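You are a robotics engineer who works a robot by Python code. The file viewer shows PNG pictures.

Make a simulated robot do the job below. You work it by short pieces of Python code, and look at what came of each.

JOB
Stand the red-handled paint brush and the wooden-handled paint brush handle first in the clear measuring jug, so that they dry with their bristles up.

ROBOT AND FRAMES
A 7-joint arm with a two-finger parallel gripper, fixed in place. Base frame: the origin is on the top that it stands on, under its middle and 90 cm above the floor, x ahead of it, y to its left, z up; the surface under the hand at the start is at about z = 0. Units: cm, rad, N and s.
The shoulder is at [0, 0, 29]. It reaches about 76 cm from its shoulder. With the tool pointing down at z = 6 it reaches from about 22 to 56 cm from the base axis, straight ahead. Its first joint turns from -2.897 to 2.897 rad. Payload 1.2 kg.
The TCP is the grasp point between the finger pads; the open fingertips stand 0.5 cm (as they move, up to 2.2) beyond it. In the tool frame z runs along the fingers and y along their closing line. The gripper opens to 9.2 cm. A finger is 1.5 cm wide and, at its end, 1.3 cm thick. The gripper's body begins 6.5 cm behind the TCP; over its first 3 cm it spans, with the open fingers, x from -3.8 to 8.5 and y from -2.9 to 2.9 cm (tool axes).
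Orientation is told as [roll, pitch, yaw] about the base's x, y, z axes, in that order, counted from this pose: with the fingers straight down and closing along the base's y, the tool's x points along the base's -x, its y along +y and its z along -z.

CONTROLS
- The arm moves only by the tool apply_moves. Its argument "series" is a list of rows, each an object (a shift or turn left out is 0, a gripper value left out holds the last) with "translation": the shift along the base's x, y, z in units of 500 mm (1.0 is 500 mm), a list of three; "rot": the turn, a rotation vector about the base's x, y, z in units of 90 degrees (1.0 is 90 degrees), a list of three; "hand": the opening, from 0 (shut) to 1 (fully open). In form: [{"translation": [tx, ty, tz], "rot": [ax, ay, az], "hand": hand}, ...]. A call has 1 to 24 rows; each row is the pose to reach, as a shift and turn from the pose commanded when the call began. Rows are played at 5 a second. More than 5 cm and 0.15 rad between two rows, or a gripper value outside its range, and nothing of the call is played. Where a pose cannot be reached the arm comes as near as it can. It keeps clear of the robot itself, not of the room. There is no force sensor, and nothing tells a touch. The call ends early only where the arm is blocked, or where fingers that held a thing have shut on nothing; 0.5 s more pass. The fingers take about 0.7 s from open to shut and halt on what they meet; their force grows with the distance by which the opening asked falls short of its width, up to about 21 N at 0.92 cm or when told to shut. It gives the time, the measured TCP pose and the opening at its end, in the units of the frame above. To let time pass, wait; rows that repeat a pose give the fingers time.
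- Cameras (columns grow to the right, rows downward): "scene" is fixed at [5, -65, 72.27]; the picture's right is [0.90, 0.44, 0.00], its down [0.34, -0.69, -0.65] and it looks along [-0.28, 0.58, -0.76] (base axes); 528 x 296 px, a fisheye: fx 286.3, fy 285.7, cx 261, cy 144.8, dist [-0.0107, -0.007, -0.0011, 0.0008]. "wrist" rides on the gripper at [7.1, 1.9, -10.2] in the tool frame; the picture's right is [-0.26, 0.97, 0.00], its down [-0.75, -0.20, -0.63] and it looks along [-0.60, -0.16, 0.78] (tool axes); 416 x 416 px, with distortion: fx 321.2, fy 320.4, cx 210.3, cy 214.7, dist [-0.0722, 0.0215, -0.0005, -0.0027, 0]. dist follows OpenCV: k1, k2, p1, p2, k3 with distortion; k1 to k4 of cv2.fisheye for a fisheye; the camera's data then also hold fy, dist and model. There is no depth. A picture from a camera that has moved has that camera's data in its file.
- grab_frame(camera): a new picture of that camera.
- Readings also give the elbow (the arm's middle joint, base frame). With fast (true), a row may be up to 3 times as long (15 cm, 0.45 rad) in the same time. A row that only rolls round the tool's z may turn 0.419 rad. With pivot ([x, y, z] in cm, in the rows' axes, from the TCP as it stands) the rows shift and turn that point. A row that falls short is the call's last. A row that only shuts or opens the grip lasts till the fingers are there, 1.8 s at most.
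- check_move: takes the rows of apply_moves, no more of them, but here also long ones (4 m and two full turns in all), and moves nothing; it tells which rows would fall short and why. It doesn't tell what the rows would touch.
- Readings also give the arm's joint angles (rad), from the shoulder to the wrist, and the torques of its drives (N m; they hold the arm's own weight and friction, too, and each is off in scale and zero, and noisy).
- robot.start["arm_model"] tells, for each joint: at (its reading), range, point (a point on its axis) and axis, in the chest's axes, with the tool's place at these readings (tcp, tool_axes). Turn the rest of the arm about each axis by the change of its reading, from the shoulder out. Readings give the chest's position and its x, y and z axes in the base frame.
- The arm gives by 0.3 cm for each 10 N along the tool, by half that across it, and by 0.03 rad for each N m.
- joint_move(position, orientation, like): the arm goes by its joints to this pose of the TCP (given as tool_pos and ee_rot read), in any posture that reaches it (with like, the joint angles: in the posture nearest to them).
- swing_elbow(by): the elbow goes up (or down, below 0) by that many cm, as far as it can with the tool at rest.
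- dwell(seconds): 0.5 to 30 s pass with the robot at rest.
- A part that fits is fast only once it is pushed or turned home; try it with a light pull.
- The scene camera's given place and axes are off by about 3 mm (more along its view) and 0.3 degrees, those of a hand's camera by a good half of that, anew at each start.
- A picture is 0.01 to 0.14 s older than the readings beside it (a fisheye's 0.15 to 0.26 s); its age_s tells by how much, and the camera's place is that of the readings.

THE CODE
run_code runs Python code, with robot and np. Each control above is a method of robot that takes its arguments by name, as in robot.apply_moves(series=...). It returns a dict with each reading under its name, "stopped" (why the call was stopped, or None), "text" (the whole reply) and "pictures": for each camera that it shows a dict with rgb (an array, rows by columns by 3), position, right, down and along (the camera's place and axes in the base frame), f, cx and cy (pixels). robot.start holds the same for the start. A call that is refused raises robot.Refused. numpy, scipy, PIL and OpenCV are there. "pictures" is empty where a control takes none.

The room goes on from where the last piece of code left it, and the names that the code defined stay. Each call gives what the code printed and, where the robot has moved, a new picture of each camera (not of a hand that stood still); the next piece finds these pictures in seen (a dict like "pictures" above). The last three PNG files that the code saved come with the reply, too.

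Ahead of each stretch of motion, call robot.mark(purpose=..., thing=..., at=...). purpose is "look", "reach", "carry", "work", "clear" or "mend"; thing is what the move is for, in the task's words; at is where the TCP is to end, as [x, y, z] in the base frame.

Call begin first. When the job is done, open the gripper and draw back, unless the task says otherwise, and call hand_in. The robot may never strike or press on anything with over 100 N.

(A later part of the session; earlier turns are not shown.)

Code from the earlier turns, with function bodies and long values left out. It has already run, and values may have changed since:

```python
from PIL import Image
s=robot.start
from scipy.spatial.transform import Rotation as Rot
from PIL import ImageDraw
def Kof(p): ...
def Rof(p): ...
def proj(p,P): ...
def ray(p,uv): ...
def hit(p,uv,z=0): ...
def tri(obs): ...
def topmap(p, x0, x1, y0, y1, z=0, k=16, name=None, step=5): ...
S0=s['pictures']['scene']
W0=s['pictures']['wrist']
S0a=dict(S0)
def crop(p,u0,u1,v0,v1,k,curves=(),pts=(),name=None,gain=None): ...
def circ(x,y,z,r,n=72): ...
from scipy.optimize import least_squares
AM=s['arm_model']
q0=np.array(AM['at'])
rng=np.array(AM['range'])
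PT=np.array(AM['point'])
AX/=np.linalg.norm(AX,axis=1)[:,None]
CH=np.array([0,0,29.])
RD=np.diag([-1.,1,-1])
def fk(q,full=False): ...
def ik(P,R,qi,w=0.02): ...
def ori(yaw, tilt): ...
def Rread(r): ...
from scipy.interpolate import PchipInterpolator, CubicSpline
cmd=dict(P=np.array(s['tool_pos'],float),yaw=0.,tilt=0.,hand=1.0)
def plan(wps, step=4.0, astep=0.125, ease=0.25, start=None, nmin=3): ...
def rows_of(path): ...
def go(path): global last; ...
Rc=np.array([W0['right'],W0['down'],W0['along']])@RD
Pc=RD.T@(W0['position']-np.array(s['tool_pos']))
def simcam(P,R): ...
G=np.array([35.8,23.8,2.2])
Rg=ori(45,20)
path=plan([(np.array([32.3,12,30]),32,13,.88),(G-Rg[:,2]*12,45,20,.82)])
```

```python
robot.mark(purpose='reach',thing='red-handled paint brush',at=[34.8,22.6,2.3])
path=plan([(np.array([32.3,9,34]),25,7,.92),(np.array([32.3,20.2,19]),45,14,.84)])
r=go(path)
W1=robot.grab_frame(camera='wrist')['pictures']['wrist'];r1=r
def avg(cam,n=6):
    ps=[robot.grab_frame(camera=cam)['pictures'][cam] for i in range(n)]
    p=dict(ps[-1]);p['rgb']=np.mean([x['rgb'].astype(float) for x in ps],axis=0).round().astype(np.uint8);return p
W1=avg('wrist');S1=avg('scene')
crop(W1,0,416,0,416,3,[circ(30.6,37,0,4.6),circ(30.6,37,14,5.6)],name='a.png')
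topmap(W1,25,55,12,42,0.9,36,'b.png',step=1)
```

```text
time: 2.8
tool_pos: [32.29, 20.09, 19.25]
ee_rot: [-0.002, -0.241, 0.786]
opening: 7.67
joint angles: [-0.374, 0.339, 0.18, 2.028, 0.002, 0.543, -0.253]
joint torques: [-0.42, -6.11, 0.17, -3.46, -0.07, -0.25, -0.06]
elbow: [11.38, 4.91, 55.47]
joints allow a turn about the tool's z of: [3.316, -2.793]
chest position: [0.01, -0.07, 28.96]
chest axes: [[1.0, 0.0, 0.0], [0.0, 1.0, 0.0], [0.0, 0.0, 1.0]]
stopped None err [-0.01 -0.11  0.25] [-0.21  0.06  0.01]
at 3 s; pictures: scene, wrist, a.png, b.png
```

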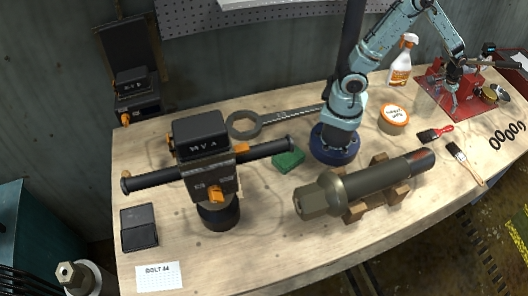

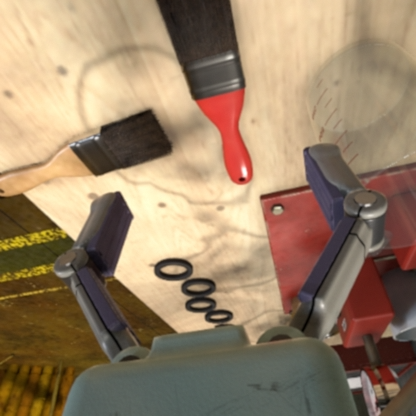

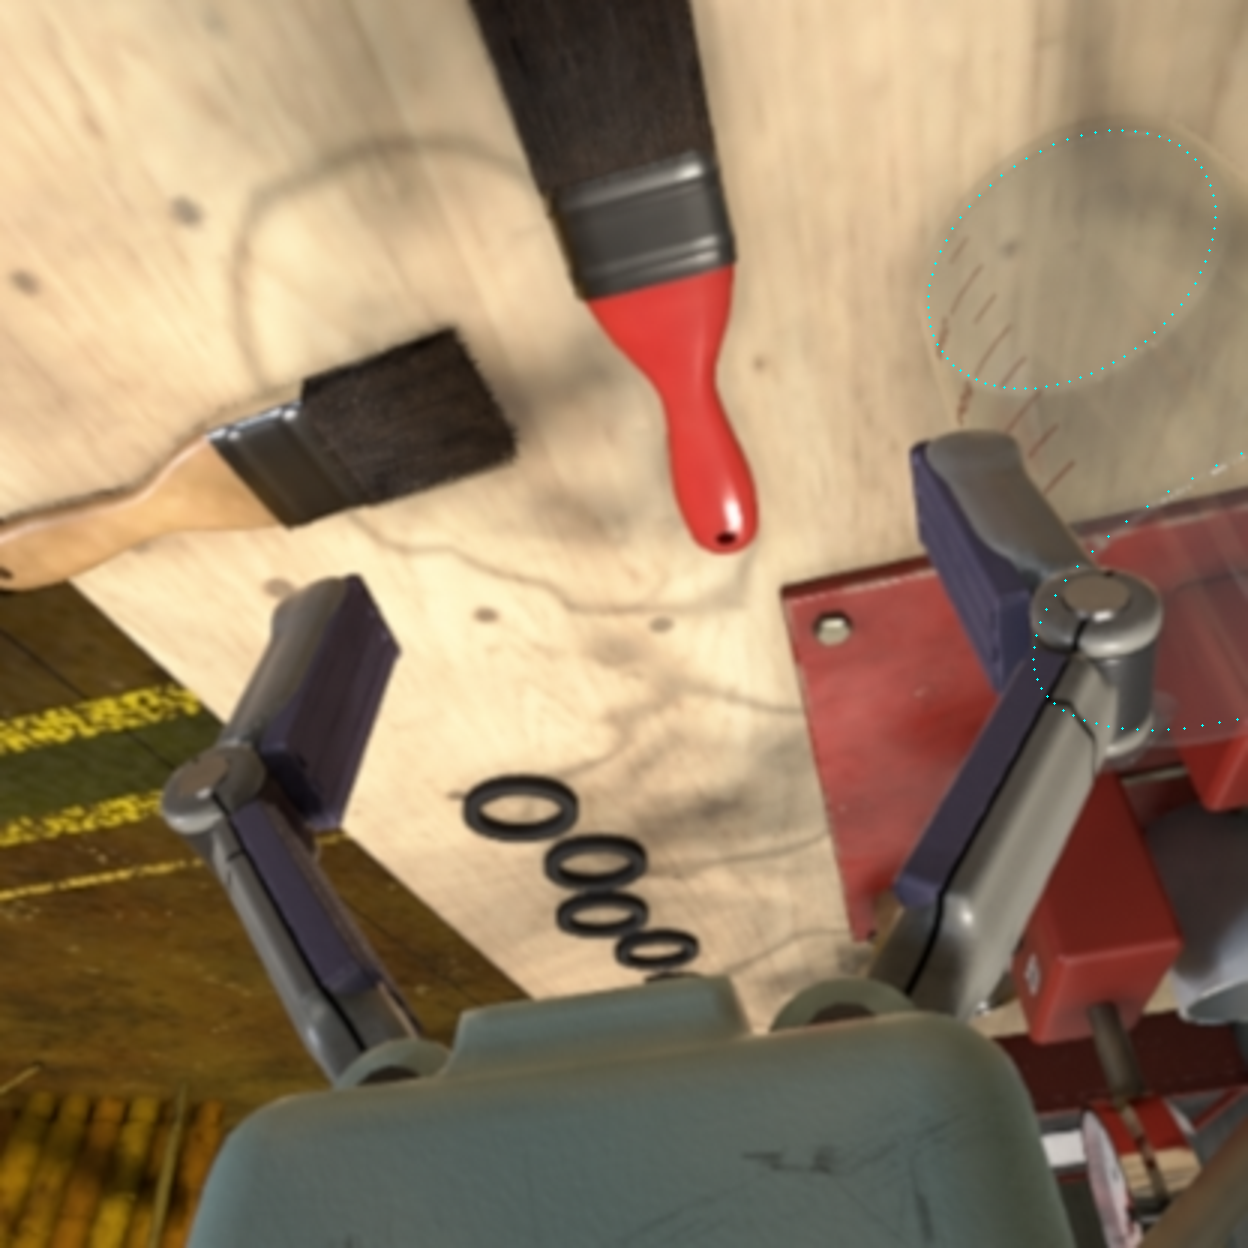

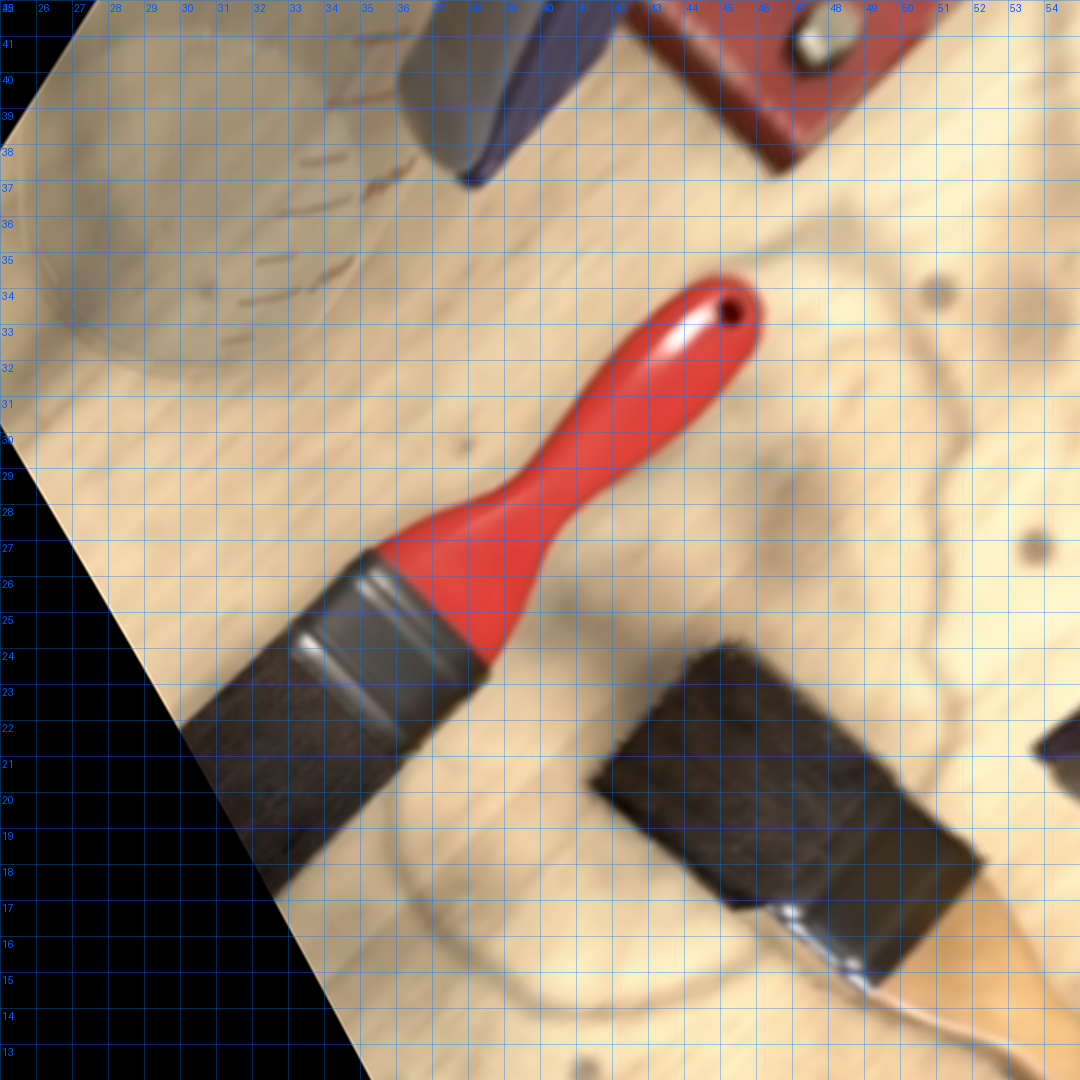

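```python
R1=Rread(r1);print(R1.T@(W1['position']-np.array(r1['tool_pos'])))
g=robot.grab_frame(camera='wrist');print(g['text'])
def blob(p,uv,r=6):
    u,v=np.round(uv).astype(int);a=p['rgb'][v-r:v+r+1,u-r:u+r+1].astype(float).mean(2)
    w=np.clip(np.percentile(a,70)-a,0,None);w=np.clip(w-w.max()*.45,0,None);Y,X=np.mgrid[v-r:v+r+1,u-r:u+r+1]
    return np.array([(X*w).sum(),(Y*w).sum()])/w.sum()
spots=[(41.9,11.9),(46.4,8.0),(54.9,27.1),(52.1,34.6)]
for x,y in spots:
    o=[]
    for p,rr in((S0a,2),(W0,5),(W1,7)):
        uv=proj(p,[x,y,0])[0]
        if rr<uv[0]<p['rgb'].shape[1]-rr-1 and rr<uv[1]: o.append((p,blob(p,uv,rr)))
    print([hit(p,uv)[0] for p,uv in o],tri(o))
print('red hole',hit(W1,(725/3-.5,538/3-.5),1.2))
print('wood hole',tri([(W0,(295+156/8-.5,35+1043/8-.5)),(W1,(4/3-.5,572/3-.5))]))
crop(W1,270,400,130,350,6,name='a.png');crop(W1,40,170,180,380,6,name='b.png');crop(W1,55,260,35,190,6,name='c.png',gain=(0,160))
```

```text
[  7.15   1.97 -10.09]
taken
[array([41.9 , 11.57,  0.  ]), array([41.96, 11.89,  0.  ]), array([41.83, 12.13, -0.  ])] (array([42.13, 12.06, -0.48]), [array([-0.,  0.]), array([0.2, 0.1]), array([-0.3, -0.2])])
[array([46.34,  7.7 ,  0.  ]), array([46.48,  7.98,  0.  ])] (array([46.58,  8.05, -0.35]), [array([0.1, 0. ]), array([ 0. , -0.2])])
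[array([54.99, 26.79,  0.  ]), array([54.78, 27.2 ,  0.  ])] (array([55.34, 27.43, -0.5 ]), [array([ 0., -0.]), array([-0., -0.])])
[array([52.1 , 34.01,  0.  ]), array([51.93, 34.45,  0.  ])] (array([52.51, 34.86, -0.6 ]), [array([ 0., -0.]), array([-0. , -0.1])])
red hole [[45.03 33.07  1.2 ]]
wood hole (array([59.73,  8.72,  0.77]), [array([0.2, 0.1]), array([-0.2, -0.3])])
at 3 s; pictures: a.png, b.png, c.png
```

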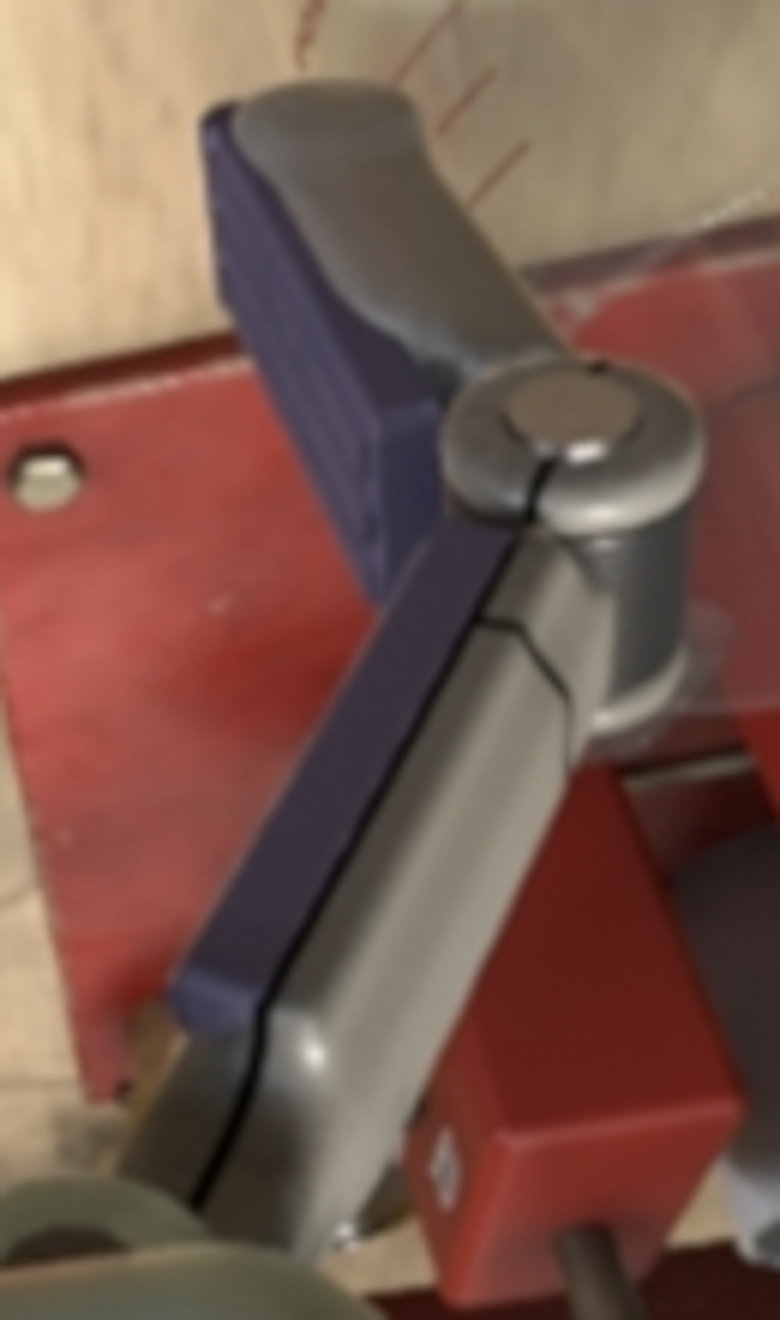

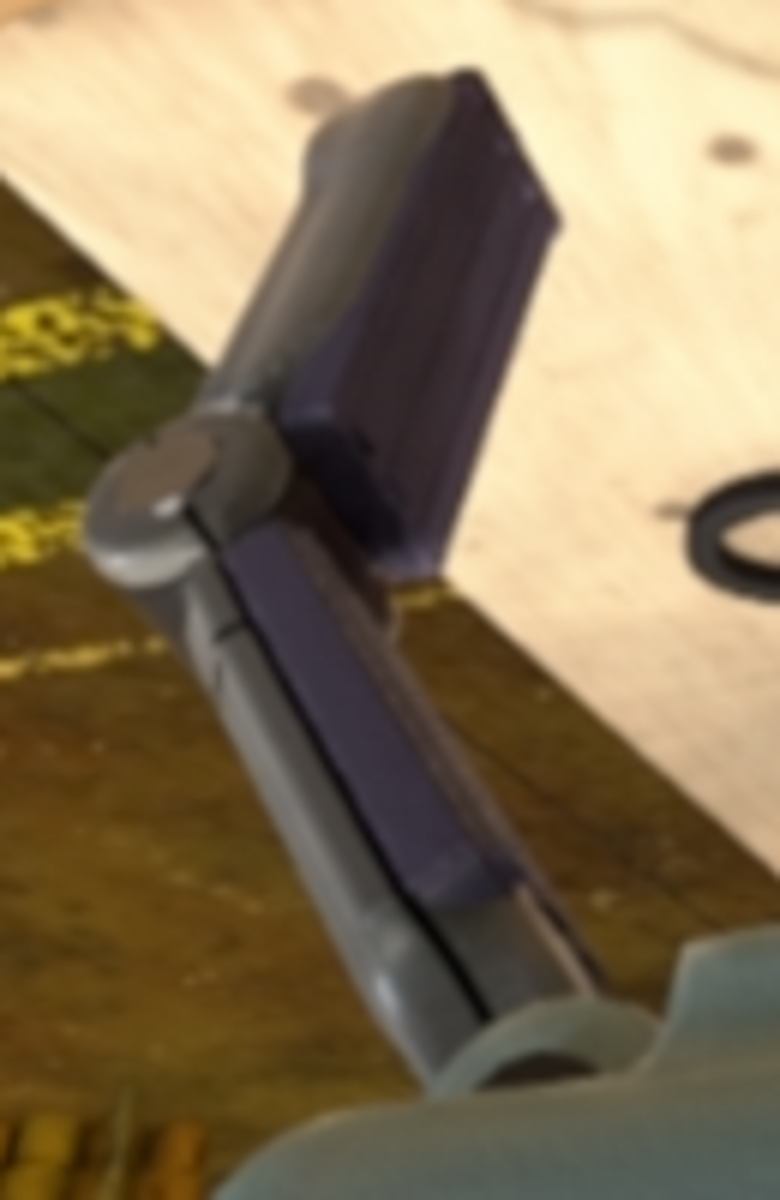

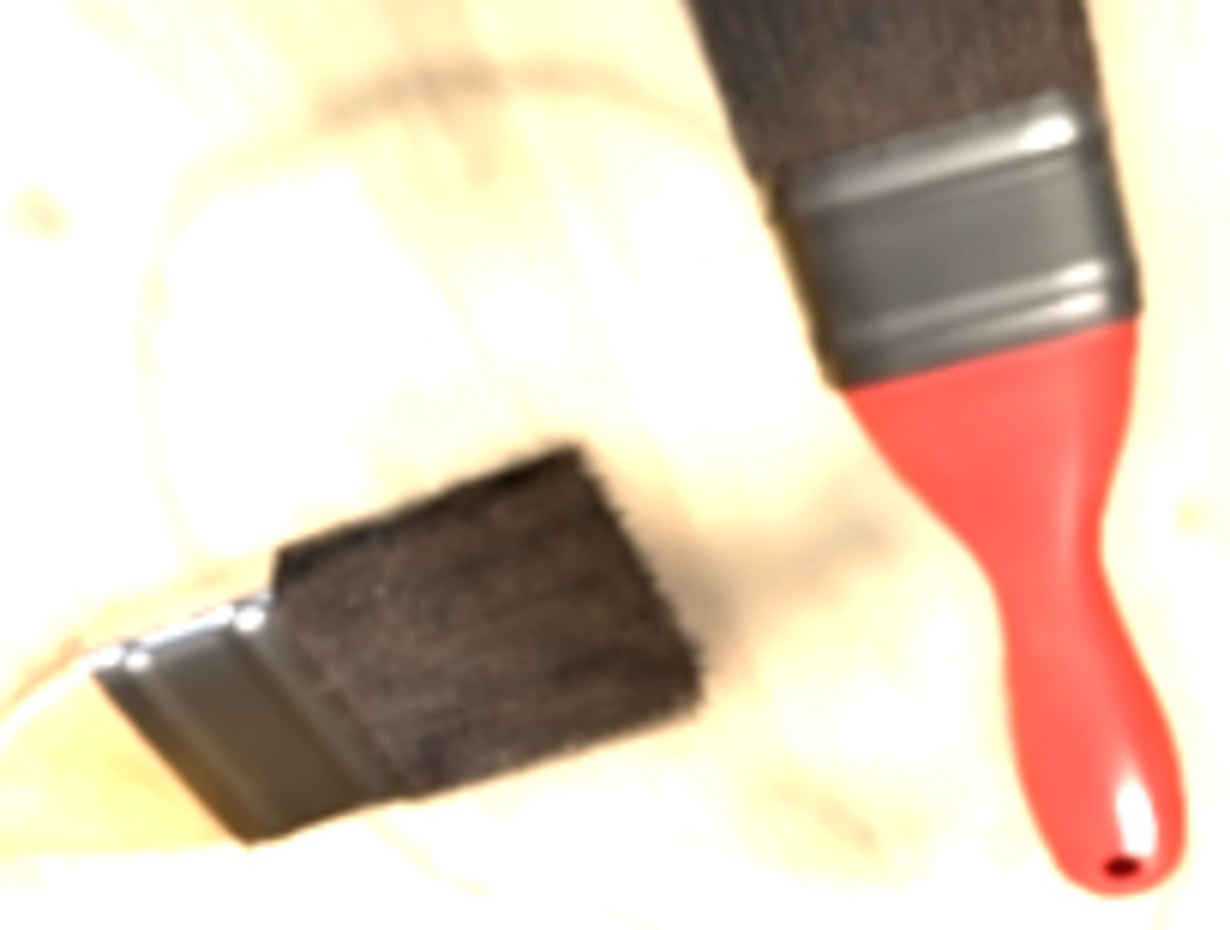

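```python
print(fk(np.array(r1['joint angles']))[0],r1['tool_pos'],W1['position']-R1@[7.1,1.9,-10.2],cmd)
Pc=np.array([7.1,1.9,-10.2])
T=simcam(np.zeros(3),np.eye(3))
def tplane(uv,ax,val):
    d=ray(T,uv)[0];return T['position']+d*(val-T['position'][ax])/d[ax]
f=lambda u,v,u0,v0,k:(u0+u/k-.5,v0+v/k-.5)
for nm,uv,y in [('L tip near',f(478,68,40,180,6),-3.8),('L tip far',f(562,225,40,180,6),-3.8),('L base far',f(440,575,40,180,6),-3.8),('L base near',f(330,410,40,180,6),-3.8),('R tip near',f(200,120,270,130,6),3.8),('R tip far',f(220,300,270,130,6),3.8),('R base near',f(378,415,270,130,6),3.8),
   ('0 L tip near',f(303,615,0,0,3),-4.6),('0 L tip far',f(350,692,0,0,3),-4.6),('0 R near',f(982,462,0,0,3),4.6),('0 R far',f(988,552,0,0,3),4.6)]:
    print(nm,tplane(uv,1,y))
for uv in [f(575,410,270,130,6),f(165,470,40,180,6),f(1205,625,0,0,3),f(125,835,0,0,3),f(850,1035,0,0,3),f(385,1090,0,0,3)]:print(tplane(uv,0,1.05))
W1c=simcam(cmd['P']+[0,-.13,.18],ori(45,14));W1c['rgb']=W1['rgb']
for nm,u,v in [('fL1',762,185),('fL2',826,380),('fR1',1108,130),('fR2',1141,300),('tip',1125,895),('brL',683,0),('brR',1088,0),('neckL',998,600),('neckR',1102,560)]:
    print(nm,hit(W1c,f(u,v,55,35,6),0.8)[0])
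```

```text
[32.29 20.15 19.29] [32.29, 20.09, 19.25] [32.23 20.12 19.13] {'P': array([32.3, 20.2, 19. ]), 'yaw': np.float64(45.00000000000001), 'tilt': np.float64(14.0), 'hand': np.float64(0.84)}
L tip near [ 0.74 -3.8   0.93]
L tip far [-0.73 -3.8   0.92]
L base far [-0.55 -3.8  -2.63]
L base near [ 0.85 -3.8  -2.59]
R tip near [0.84 3.8  0.65]
R tip far [-0.5  3.8  0.6]
R base near [ 1.32  3.8  -3.14]
0 L tip near [ 0.59 -4.6   0.43]
0 L tip far [-0.9  -4.6   0.45]
0 R near [0.63 4.6  0.34]
0 R far [-0.69  4.6   0.27]
[ 1.05  4.72 -3.08]
[ 1.05 -4.55 -3.06]
[ 1.05  5.4  -3.76]
[ 1.05 -5.2  -3.76]
[ 1.05  1.74 -6.95]
[ 1.05 -1.57 -6.9 ]
fL1 [36.33 20.91  0.8 ]
fL2 [38.66 23.15  0.8 ]
fR1 [33.3  24.78  0.8 ]
fR2 [35.22 26.68  0.8 ]
tip [46.15 33.93  0.8 ]
brL [34.54 18.87  0.8 ]
brR [31.95 23.55  0.8 ]
neckL [41.03 27.73  0.8 ]
neckR [39.49 28.85  0.8 ]
at 3 s; pictures: none, as the robot has not moved
```

```python
cmd['P']=cmd['P']+np.array([0,-.1,.2])   # the start reading was off by this much
W1['position']=cmd['P']+ori(45,14)@Pc
hR=np.array([np.cos(np.radians(44.5)),np.sin(np.radians(44.5)),0])
G=np.array([35.87,23.82,2.27])-hR*(0.7+0.67)
robot.mark(purpose='reach',thing='red-handled paint brush',at=G.tolist())
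path=plan([(G+[-1.2,-1.2,6],44.5,23.5,.8),(G,44.5,24,.78)],step=3.2,ease=.35)
print(path)
r2=go(path);W2=avg('wrist');S2=avg('scene')
topmap(W2,25,55,12,42,0.8,36,'a.png',step=1)
crop(S2,370,490,70,170,9,name='b.png')
```

```text
[[32.39 20.21 18.18 44.93 15.36  0.84]
 [32.58 20.44 16.31 44.8  17.68  0.83]
 [32.91 20.81 13.6  44.64 20.53  0.82]
 [33.32 21.27 10.66 44.53 22.68  0.81]
 [33.78 21.75  7.72 44.5  23.57  0.8 ]
 [34.28 22.26  5.07 44.5  23.87  0.79]
 [34.67 22.64  3.25 44.5  23.98  0.78]
 [34.89 22.86  2.27 44.5  24.    0.78]]
time: 5.2
tool_pos: [34.82, 22.81, 2.16]
ee_rot: [0.0, -0.417, 0.78]
opening: 7.07
joint angles: [-0.4, 0.876, 0.157, 2.012, -0.002, -0.143, -0.304]
joint torques: [0.17, -8.12, 0.56, -1.73, -0.26, -0.33, -0.04]
elbow: [22.11, 9.93, 45.06]
joints allow a turn about the tool's z of: [3.491, -2.793]
chest position: [0.01, -0.07, 28.96]
chest axes: [[1.0, 0.0, 0.0], [0.0, 1.0, 0.0], [0.0, 0.0, 1.0]]
stopped None err [-0.07 -0.05 -0.11] [-0.08  0.08  0.19]
at 5 s; pictures: scene, wrist, a.png, b.png
```

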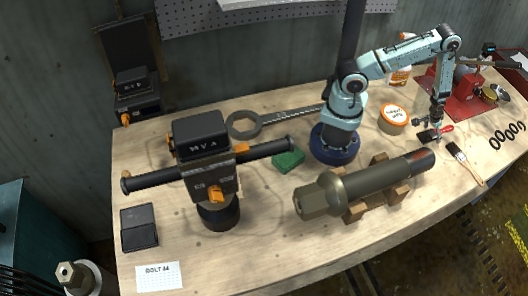

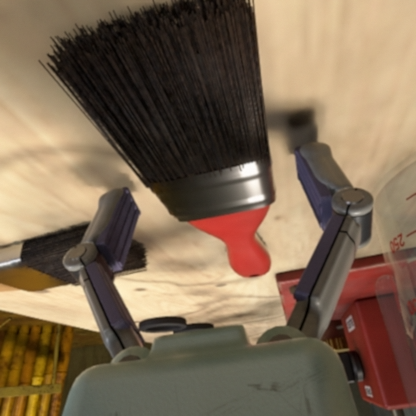

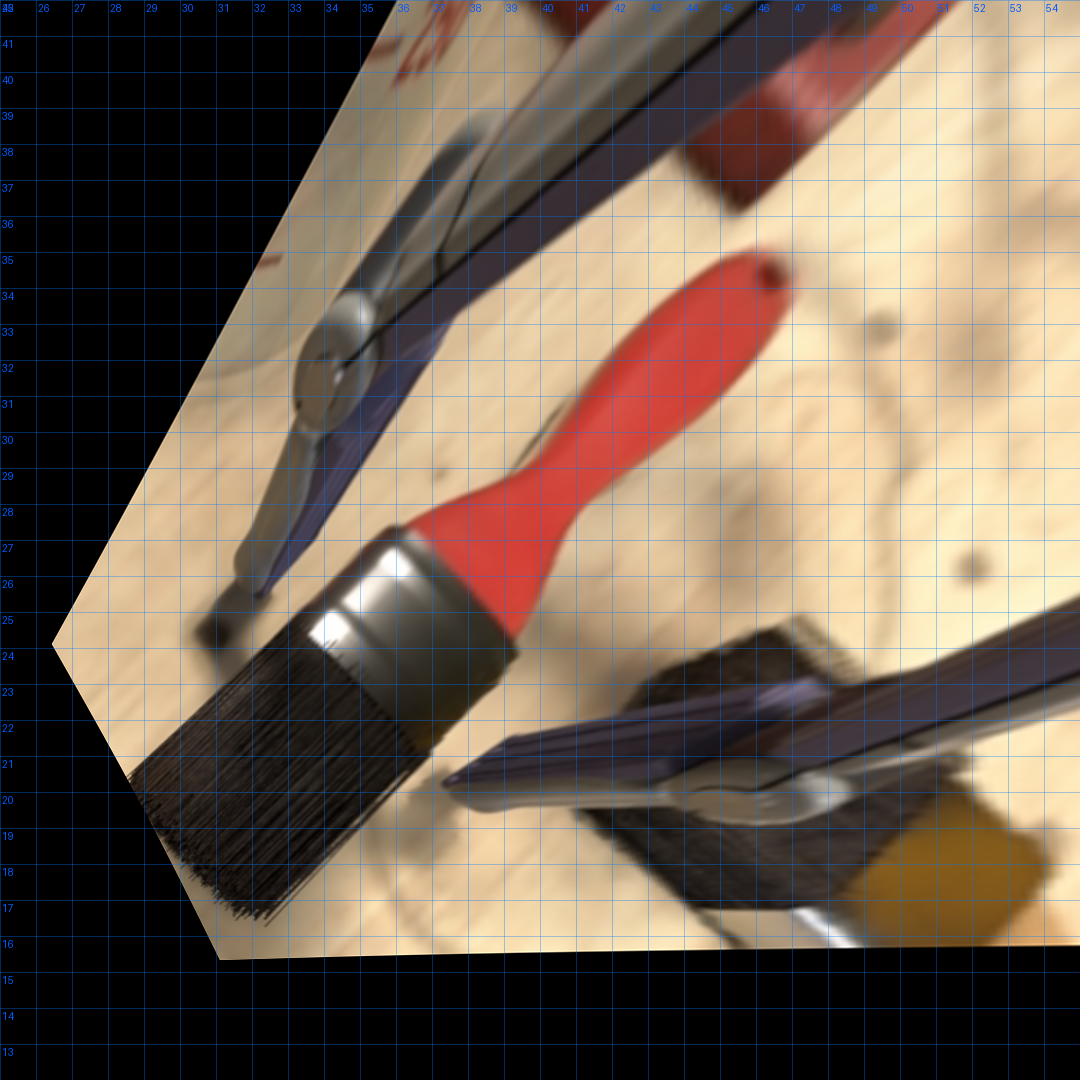

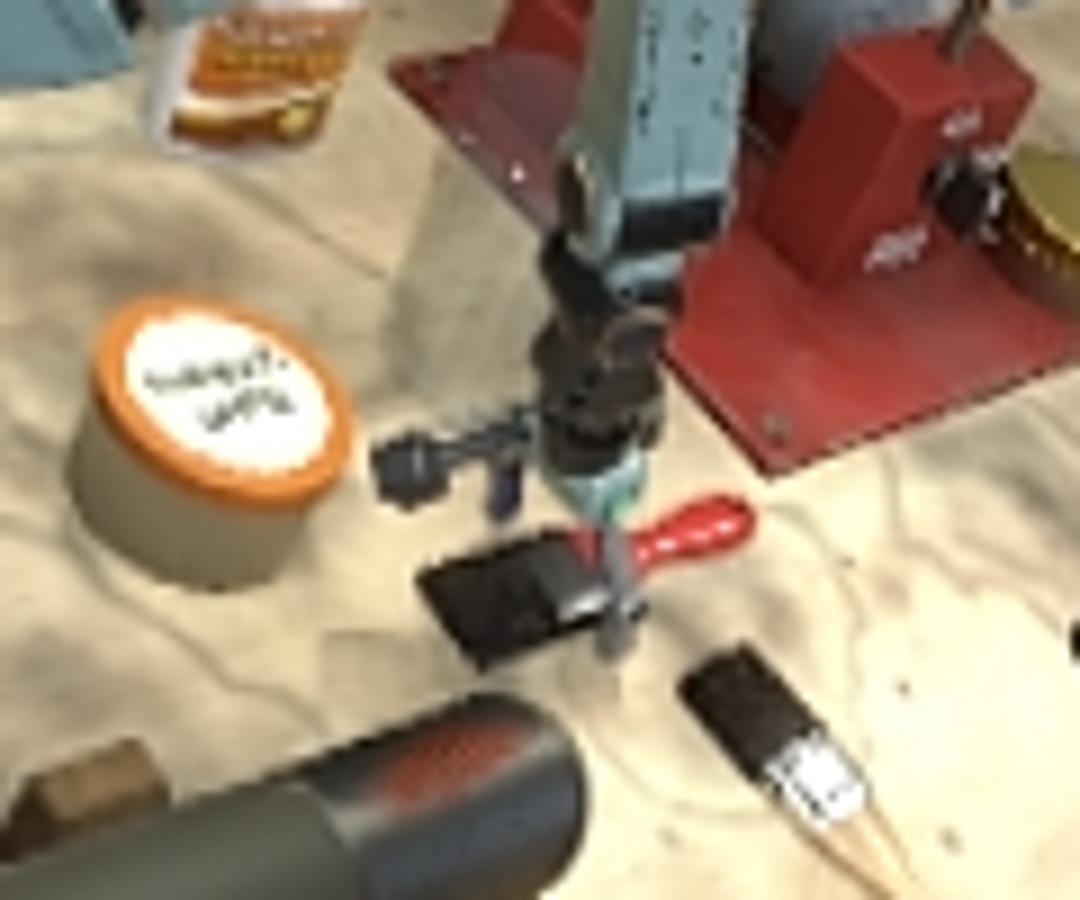

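```python
r3=go(np.array([np.r_[cmd['P'],cmd['yaw'],cmd['tilt'],0.0]]))
W3=avg('wrist')
crop(W3,60,360,80,330,4,name='a.png')
print(tri([(W1,(725/3-.5,538/3-.5)),(W2,blob(W2,(254,274),4))]))
```

```text
time: 6.3
tool_pos: [34.81, 22.8, 2.18]
ee_rot: [0.0, -0.417, 0.78]
opening: 5.09
joint angles: [-0.4, 0.876, 0.157, 2.012, -0.002, -0.141, -0.304]
joint torques: [0.23, -8.24, 0.53, -1.92, -0.24, -0.31, -0.04]
elbow: [22.27, 9.75, 45.08]
joints allow a turn about the tool's z of: [3.491, -2.793]
chest position: [0.01, -0.07, 28.96]
chest axes: [[1.0, 0.0, 0.0], [0.0, 1.0, 0.0], [0.0, 0.0, 1.0]]
stopped None err [-0.08 -0.06 -0.09] [-0.08  0.08  0.19]
(array([44.95, 32.98,  1.36]), [array([ 0.6, -0.1]), array([-0.9,  0.1])])
at 6 s; pictures: scene, wrist, a.png
```

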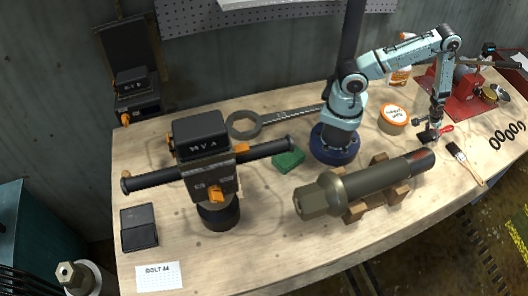

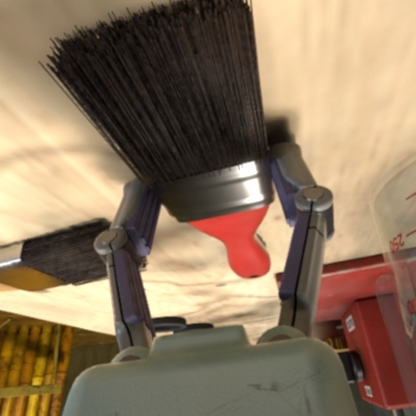

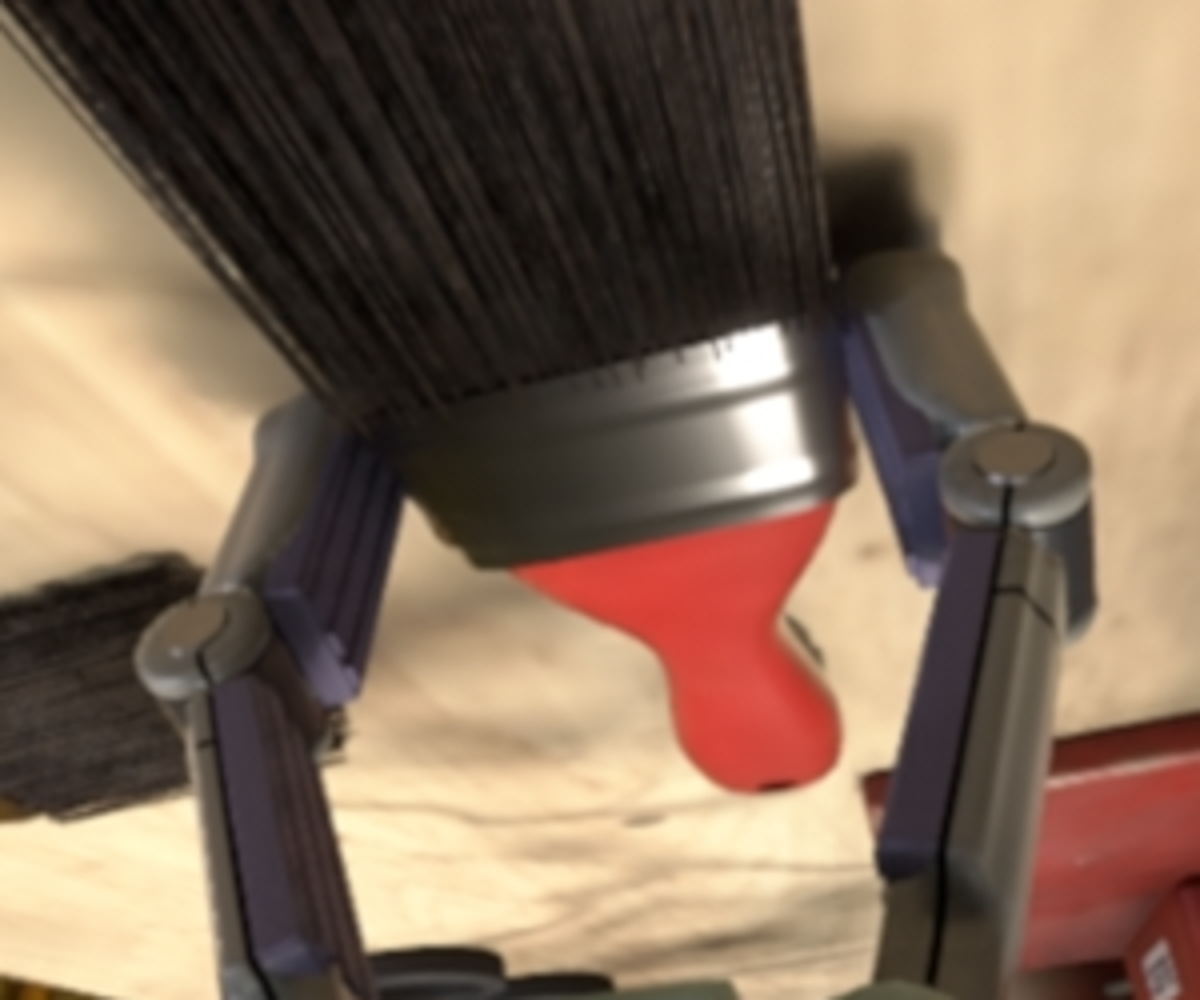

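```python
Rg=ori(44.5,24);Gt=cmd['P']+[-.05,-.04,-.06]
tipR=Rg.T@(np.array([46.0,33.85,0.75])-Gt);topR=Rg.T@(np.array([30.1,18.3,0.75])-Gt);print(tipR,topR)
def body(tip,top):
    a=[tip+(top-tip)*u+[0,y*(1.4 if u<.45 else 2.6),0] for u in np.linspace(0,1,12) for y in (-1,1)]
    a+=[[x,y,z] for x in (-1,1) for y in (-4.3,4.3) for z in (2,-3)]+[[x,y,z] for x in(-3.8,3.8) for y in(-3.5,3.5) for z in(-6.5,-12,-20)]+[[x,y,z] for x in(7,10) for y in (0,4) for z in(-9,-13)]
    return np.array(a,float)
J=np.array([30.5,36.9])
def report(path,tip,top,q):
    B=body(tip,top)
    for w in path:
        R=ori(w[3],w[4]);X=w[:3]+B@R.T
        rr=np.linalg.norm(X[:,:2]-J,axis=1)
        d=np.hypot(np.clip(rr-5.8,0,None),np.clip(X[:,2]-14.3,0,None));dh=np.hypot(np.clip(np.linalg.norm(X[:,:2]-J-[7,0],axis=1)-2.5,0,None),np.clip(X[:,2]-14,0,None))
        q,e=ik(w[:3],R,q)
        print(w[:5],'tip',w[:3]+R@tip,'jug %.1f handle %.1f minz %.1f'%(d.min(),dh.min(),X[:,2].min()),q,round(e,2))
Y=-45;Rp=ori(Y,-58)
A=np.array([J[0]+.6,J[1]-.6,17.5])-Rp@tipR;print(A)
P0=cmd['P']
path=plan([(P0+[0,0,5],44.5,24,0),(P0+[.3,1.5,18],20,-2,0),(np.array([32.5,30.5,30.5]),-18,-36,0),(A,Y,-58,0)],astep=.135,ease=.2)
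print(len(path));report(path,tipR,topR,np.array(r3['joint angles']))
print(robot.check_move(series=rows_of(path))['text'])
```

```text
[-13.74   0.05   7.72] [ 6.58  0.1  -1.33]
[30.55 36.79 33.24]
21
[34.89 22.86  3.44 44.5  24.  ] tip [46.05 33.89  1.98] jug 4.3 handle 4.2 minz 1.2 [-0.4   0.84  0.16  2.03  0.   -0.12 -0.29] 0.0
[34.89 22.86  5.35 44.5  24.  ] tip [46.05 33.89  3.89] jug 4.3 handle 4.2 minz 3.1 [-0.4   0.78  0.17  2.04  0.   -0.07 -0.29] 0.0
[34.89 22.87  8.02 44.39 23.88] tip [46.07 33.87  6.53] jug 4.3 handle 4.2 minz 5.8 [-0.39  0.69  0.17  2.06  0.   -0.   -0.27] 0.0
[34.95 23.02 11.41 41.4  20.6 ] tip [46.6  33.35  9.03] jug 4.2 handle 4.8 minz 9.0 [-0.41  0.6   0.19  2.01  0.04  0.18 -0.19] 0.0
[35.03 23.29 14.21 36.23 14.98] tip [47.32 32.36 10.31] jug 4.0 handle 5.6 minz 10.3 [-0.44  0.55  0.2   1.91  0.1   0.42 -0.09] 0.0
[35.1  23.6  16.34 31.03  9.4 ] tip [47.77 31.27 10.97] jug 3.8 handle 5.9 minz 11.0 [-0.46  0.55  0.21  1.79  0.15  0.64 -0.02] 0.0
[35.16 23.93 18.23 25.77  3.86] tip [47.95 30.16 11.46] jug 4.1 handle 6.1 minz 11.5 [-0.47  0.57  0.22  1.66  0.19  0.84  0.05] 0.0
[35.19 24.32 20.11 20.42 -1.58] tip [47.85 29.09 12.02] jug 5.1 handle 6.5 minz 12.0 [-0.48  0.61  0.22  1.52  0.23  1.04  0.11] 0.0
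[35.1  24.87 22.09 14.93 -6.88] tip [47.37 28.2  12.78] jug 6.4 handle 7.1 minz 12.8 [-0.49  0.65  0.23  1.38  0.27  1.23  0.17] 0.0
[ 34.82  25.6   23.95   9.34 -12.08] tip [46.47 27.57 13.54] jug 7.3 handle 7.7 minz 13.5 [-0.49  0.69  0.24  1.23  0.3   1.4   0.24] 0.0
[ 34.4   26.48  25.69   3.69 -17.2 ] tip [45.21 27.23 14.25] jug 8.0 handle 7.7 minz 14.3 [-0.49  0.74  0.27  1.09  0.34  1.56  0.31] 0.0
[ 33.89  27.47  27.25  -2.03 -22.26] tip [43.68 27.17 14.91] jug 8.1 handle 7.5 minz 14.9 [-0.48  0.8   0.31  0.96  0.38  1.7   0.38] 0.0
[ 33.36  28.54  28.63  -7.79 -27.27] tip [41.96 27.41 15.48] jug 7.6 handle 6.8 minz 15.5 [-0.47  0.85  0.36  0.85  0.43  1.81  0.45] 0.0
[ 32.85  29.65  29.79 -13.58 -32.24] tip [40.15 27.93 15.93] jug 6.6 handle 6.0 minz 15.9 [-0.46  0.89  0.42  0.75  0.5   1.89  0.52] 0.0
[ 32.4   30.77  30.7  -19.39 -37.18] tip [38.34 28.73 16.25] jug 5.3 handle 5.0 minz 16.3 [-0.44  0.93  0.49  0.68  0.58  1.93  0.57] 0.0
[ 31.98  31.99  31.49 -25.24 -42.09] tip [36.54 29.89 16.56] jug 3.7 handle 4.1 minz 16.6 [-0.43  0.96  0.58  0.64  0.69  1.94  0.6 ] 0.0
[ 31.55  33.33  32.2  -31.14 -46.93] tip [34.78 31.43 16.89] jug 2.7 handle 3.6 minz 16.9 [-0.4   0.98  0.69  0.63  0.84  1.91  0.59] 0.0
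[ 31.18  34.57  32.7  -36.29 -51.09] tip [33.32 33.06 17.16] jug 2.9 handle 3.6 minz 17.2 [-0.38  0.99  0.8   0.63  1.02  1.86  0.54] 0.0
[ 30.89  35.58  33.   -40.32 -54.31] tip [32.25 34.49 17.34] jug 3.0 handle 3.9 minz 17.3 [-0.37  1.02  0.89  0.62  1.19  1.82  0.46] 0.0
[ 30.67  36.33  33.16 -43.23 -56.61] tip [31.52 35.6  17.45] jug 3.1 handle 4.3 minz 17.4 [-0.37  1.04  0.96  0.59  1.33  1.77  0.38] 0.0
[ 30.55  36.79  33.24 -45.   -58.  ] tip [31.1 36.3 17.5] jug 3.2 handle 4.6 minz 17.5 [-0.36  1.06  1.05  0.59  1.42  1.71  0.34] 0.0
every row is in reach
at 6 s; pictures: scene, wrist
```

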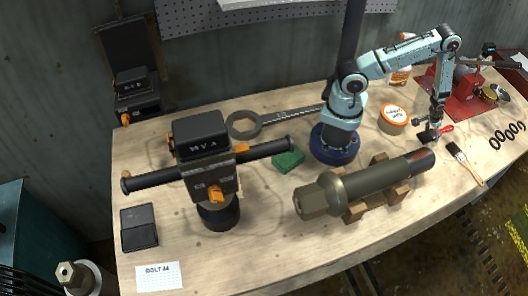

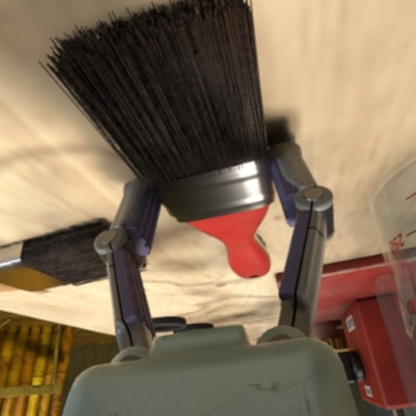

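```python
Y=-60;Rp=ori(Y,-58);uY=np.array([np.cos(np.radians(Y)),np.sin(np.radians(Y)),0])
A=np.array([J[0],J[1],17.5])+0.3*uY-Rp@tipR;print(A)
path=plan([(P0+[0,0,4],44.5,24,0),(P0+[.3,1.0,16.5],10,6,0),(np.array([32.8,29.5,29.5]),-35,-29,0),(A,Y,-58,0)],astep=.135,ease=.2)
print(len(path));report(path,tipR,topR,np.array(r3['joint angles']))
print(robot.check_move(series=rows_of(path))['text'])
```

```text
[30.24 37.26 33.24]
23
[34.89 22.86  3.38 44.5  24.  ] tip [46.05 33.89  1.92] jug 4.3 handle 4.2 minz 1.2 [-0.4   0.84  0.16  2.03  0.   -0.12 -0.29] 0.0
[34.89 22.86  5.17 44.5  24.  ] tip [46.05 33.89  3.71] jug 4.3 handle 4.2 minz 2.9 [-0.4   0.78  0.17  2.04  0.   -0.08 -0.29] 0.0
[34.9  22.87  7.64 44.   23.76] tip [46.15 33.8   6.11] jug 4.3 handle 4.3 minz 5.4 [-0.39  0.7   0.17  2.05  0.01 -0.01 -0.27] 0.0
[34.95 22.97 10.61 39.49 21.58] tip [46.97 32.94  8.48] jug 4.2 handle 5.2 minz 8.4 [-0.41  0.62  0.19  2.03  0.06  0.13 -0.16] 0.0
[35.03 23.13 12.93 32.87 18.32] tip [47.99 31.56  9.93] jug 4.1 handle 6.1 minz 9.9 [-0.44  0.57  0.2   1.97  0.12  0.29 -0.03] 0.0
[35.09 23.31 14.75 26.17 14.92] tip [48.77 30.08 10.83] jug 4.1 handle 6.4 minz 10.8 [-0.46  0.55  0.22  1.9   0.17  0.44  0.08] 0.0
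[35.15 23.5  16.37 19.53 11.43] tip [49.27 28.56 11.53] jug 4.1 handle 6.8 minz 11.5 [-0.47  0.54  0.23  1.82  0.21  0.59  0.17] 0.0
[35.19 23.73 17.97 12.97  7.78] tip [49.46 27.07 12.19] jug 4.1 handle 6.8 minz 12.2 [-0.47  0.55  0.24  1.73  0.25  0.74  0.26] 0.0
[35.17 24.04 19.74  6.58  3.83] tip [49.3  25.72 12.96] jug 4.9 handle 7.2 minz 13.0 [-0.46  0.56  0.26  1.63  0.28  0.89  0.34] 0.0
[35.03 24.5  21.46  0.33 -0.33] tip [48.73 24.63 13.67] jug 6.0 handle 7.9 minz 13.7 [-0.45  0.58  0.28  1.53  0.3   1.04  0.43] 0.0
[34.79 25.09 23.07 -5.81 -4.65] tip [47.8  23.81 14.27] jug 7.3 handle 8.8 minz 14.3 [-0.43  0.6   0.32  1.43  0.32  1.18  0.51] 0.0
[ 34.47  25.79  24.57 -11.82  -9.14] tip [46.55 23.3  14.78] jug 8.6 handle 9.3 minz 14.8 [-0.4   0.63  0.38  1.33  0.34  1.29  0.6 ] 0.0
[ 34.09  26.59  25.97 -17.72 -13.78] tip [45.06 23.13 15.2 ] jug 9.3 handle 9.8 minz 15.2 [-0.36  0.67  0.45  1.25  0.38  1.39  0.68] 0.0
[ 33.67  27.47  27.24 -23.5  -18.58] tip [43.38 23.3  15.55] jug 9.5 handle 10.0 minz 15.6 [-0.31  0.7   0.55  1.18  0.42  1.46  0.76] 0.0
[ 33.24  28.42  28.4  -29.14 -23.54] tip [41.58 23.83 15.84] jug 9.2 handle 9.6 minz 15.8 [-0.25  0.74  0.67  1.13  0.48  1.5   0.84] 0.0
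[ 32.83  29.43  29.43 -34.63 -28.65] tip [39.73 24.72 16.08] jug 8.4 handle 8.8 minz 16.1 [-0.19  0.78  0.81  1.1   0.54  1.51  0.91] 0.0
[ 32.41  30.58  30.36 -39.95 -33.95] tip [37.87 26.06 16.29] jug 7.0 handle 7.7 minz 16.3 [-0.12  0.82  0.97  1.09  0.6   1.47  0.99] 0.0
[ 31.94  31.94  31.21 -45.05 -39.45] tip [36.   27.94 16.52] jug 5.0 handle 6.0 minz 16.5 [-0.04  0.88  1.15  1.11  0.66  1.4   1.07] 0.0
[ 31.44  33.46  31.95 -49.87 -45.04] tip [34.22 30.24 16.78] jug 3.0 handle 4.6 minz 16.8 [0.02 0.96 1.34 1.15 0.7  1.29 1.17] 0.0
[ 31.01  34.81  32.49 -53.71 -49.75] tip [32.82 32.43 17.02] jug 2.7 handle 4.0 minz 17.0 [0.07 1.03 1.48 1.2  0.7  1.18 1.26] 0.0
[ 30.66  35.92  32.86 -56.63 -53.51] tip [31.78 34.3  17.23] jug 2.9 handle 4.0 minz 17.2 [0.1  1.09 1.58 1.25 0.69 1.08 1.33] 0.0
[ 30.4   36.74  33.1  -58.72 -56.27] tip [31.07 35.72 17.39] jug 3.1 handle 4.4 minz 17.4 [0.12 1.14 1.64 1.29 0.68 1.   1.38] 0.0
[ 30.24  37.26  33.24 -60.   -58.  ] tip [30.65 36.64 17.5 ] jug 3.2 handle 4.7 minz 17.5 [0.13 1.17 1.68 1.32 0.67 0.96 1.41] 0.0
every row is in reach
at 6 s; pictures: scene, wrist
```

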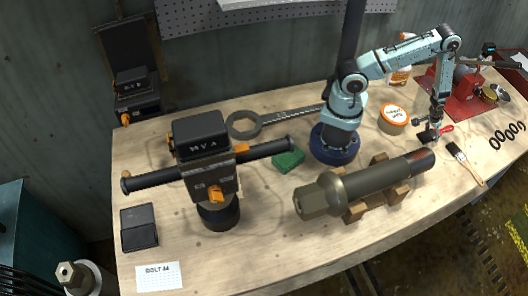

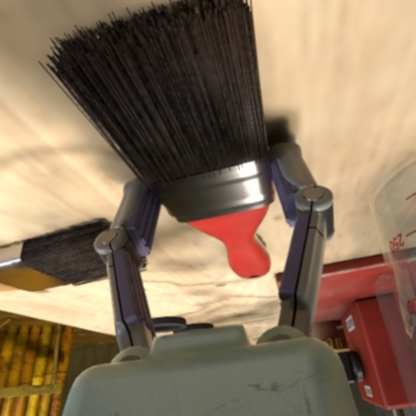

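```python
robot.mark(purpose='carry',thing='red-handled paint brush',at=[29.8,38.0,16.4])
r4=go(path);W4=avg('wrist');S4=avg('scene')
Rn=ori(cmd['yaw'],cmd['tilt'])
crop(W4,0,416,0,416,3,[circ(30.5,36.9,0,4.7),circ(30.5,36.9,14.1,5.7)],pts=[cmd['P']+Rn@tipR],name='a.png')
crop(S4,390,510,10,140,9,pts=[cmd['P']+Rn@tipR,cmd['P']+Rn@topR],name='b.png')
```

```text
time: 11.6
tool_pos: [30.28, 37.3, 33.29]
ee_rot: [0.0, 1.014, -1.047]
opening: 5.09
joint angles: [0.127, 1.168, 1.672, 1.325, 0.654, 0.955, 1.419]
joint torques: [0.58, -7.99, 4.21, -1.37, -1.14, 0.06, -0.06]
elbow: [26.64, -0.39, 40.58]
joints allow a turn about the tool's z of: [1.92, -5.585]
chest position: [0.01, -0.07, 28.96]
chest axes: [[1.0, 0.0, 0.0], [0.0, 1.0, 0.0], [0.0, 0.0, 1.0]]
stopped None err [0.04 0.04 0.05] [0.08 0.05 0.01]
at 12 s; pictures: scene, wrist, a.png, b.png
```

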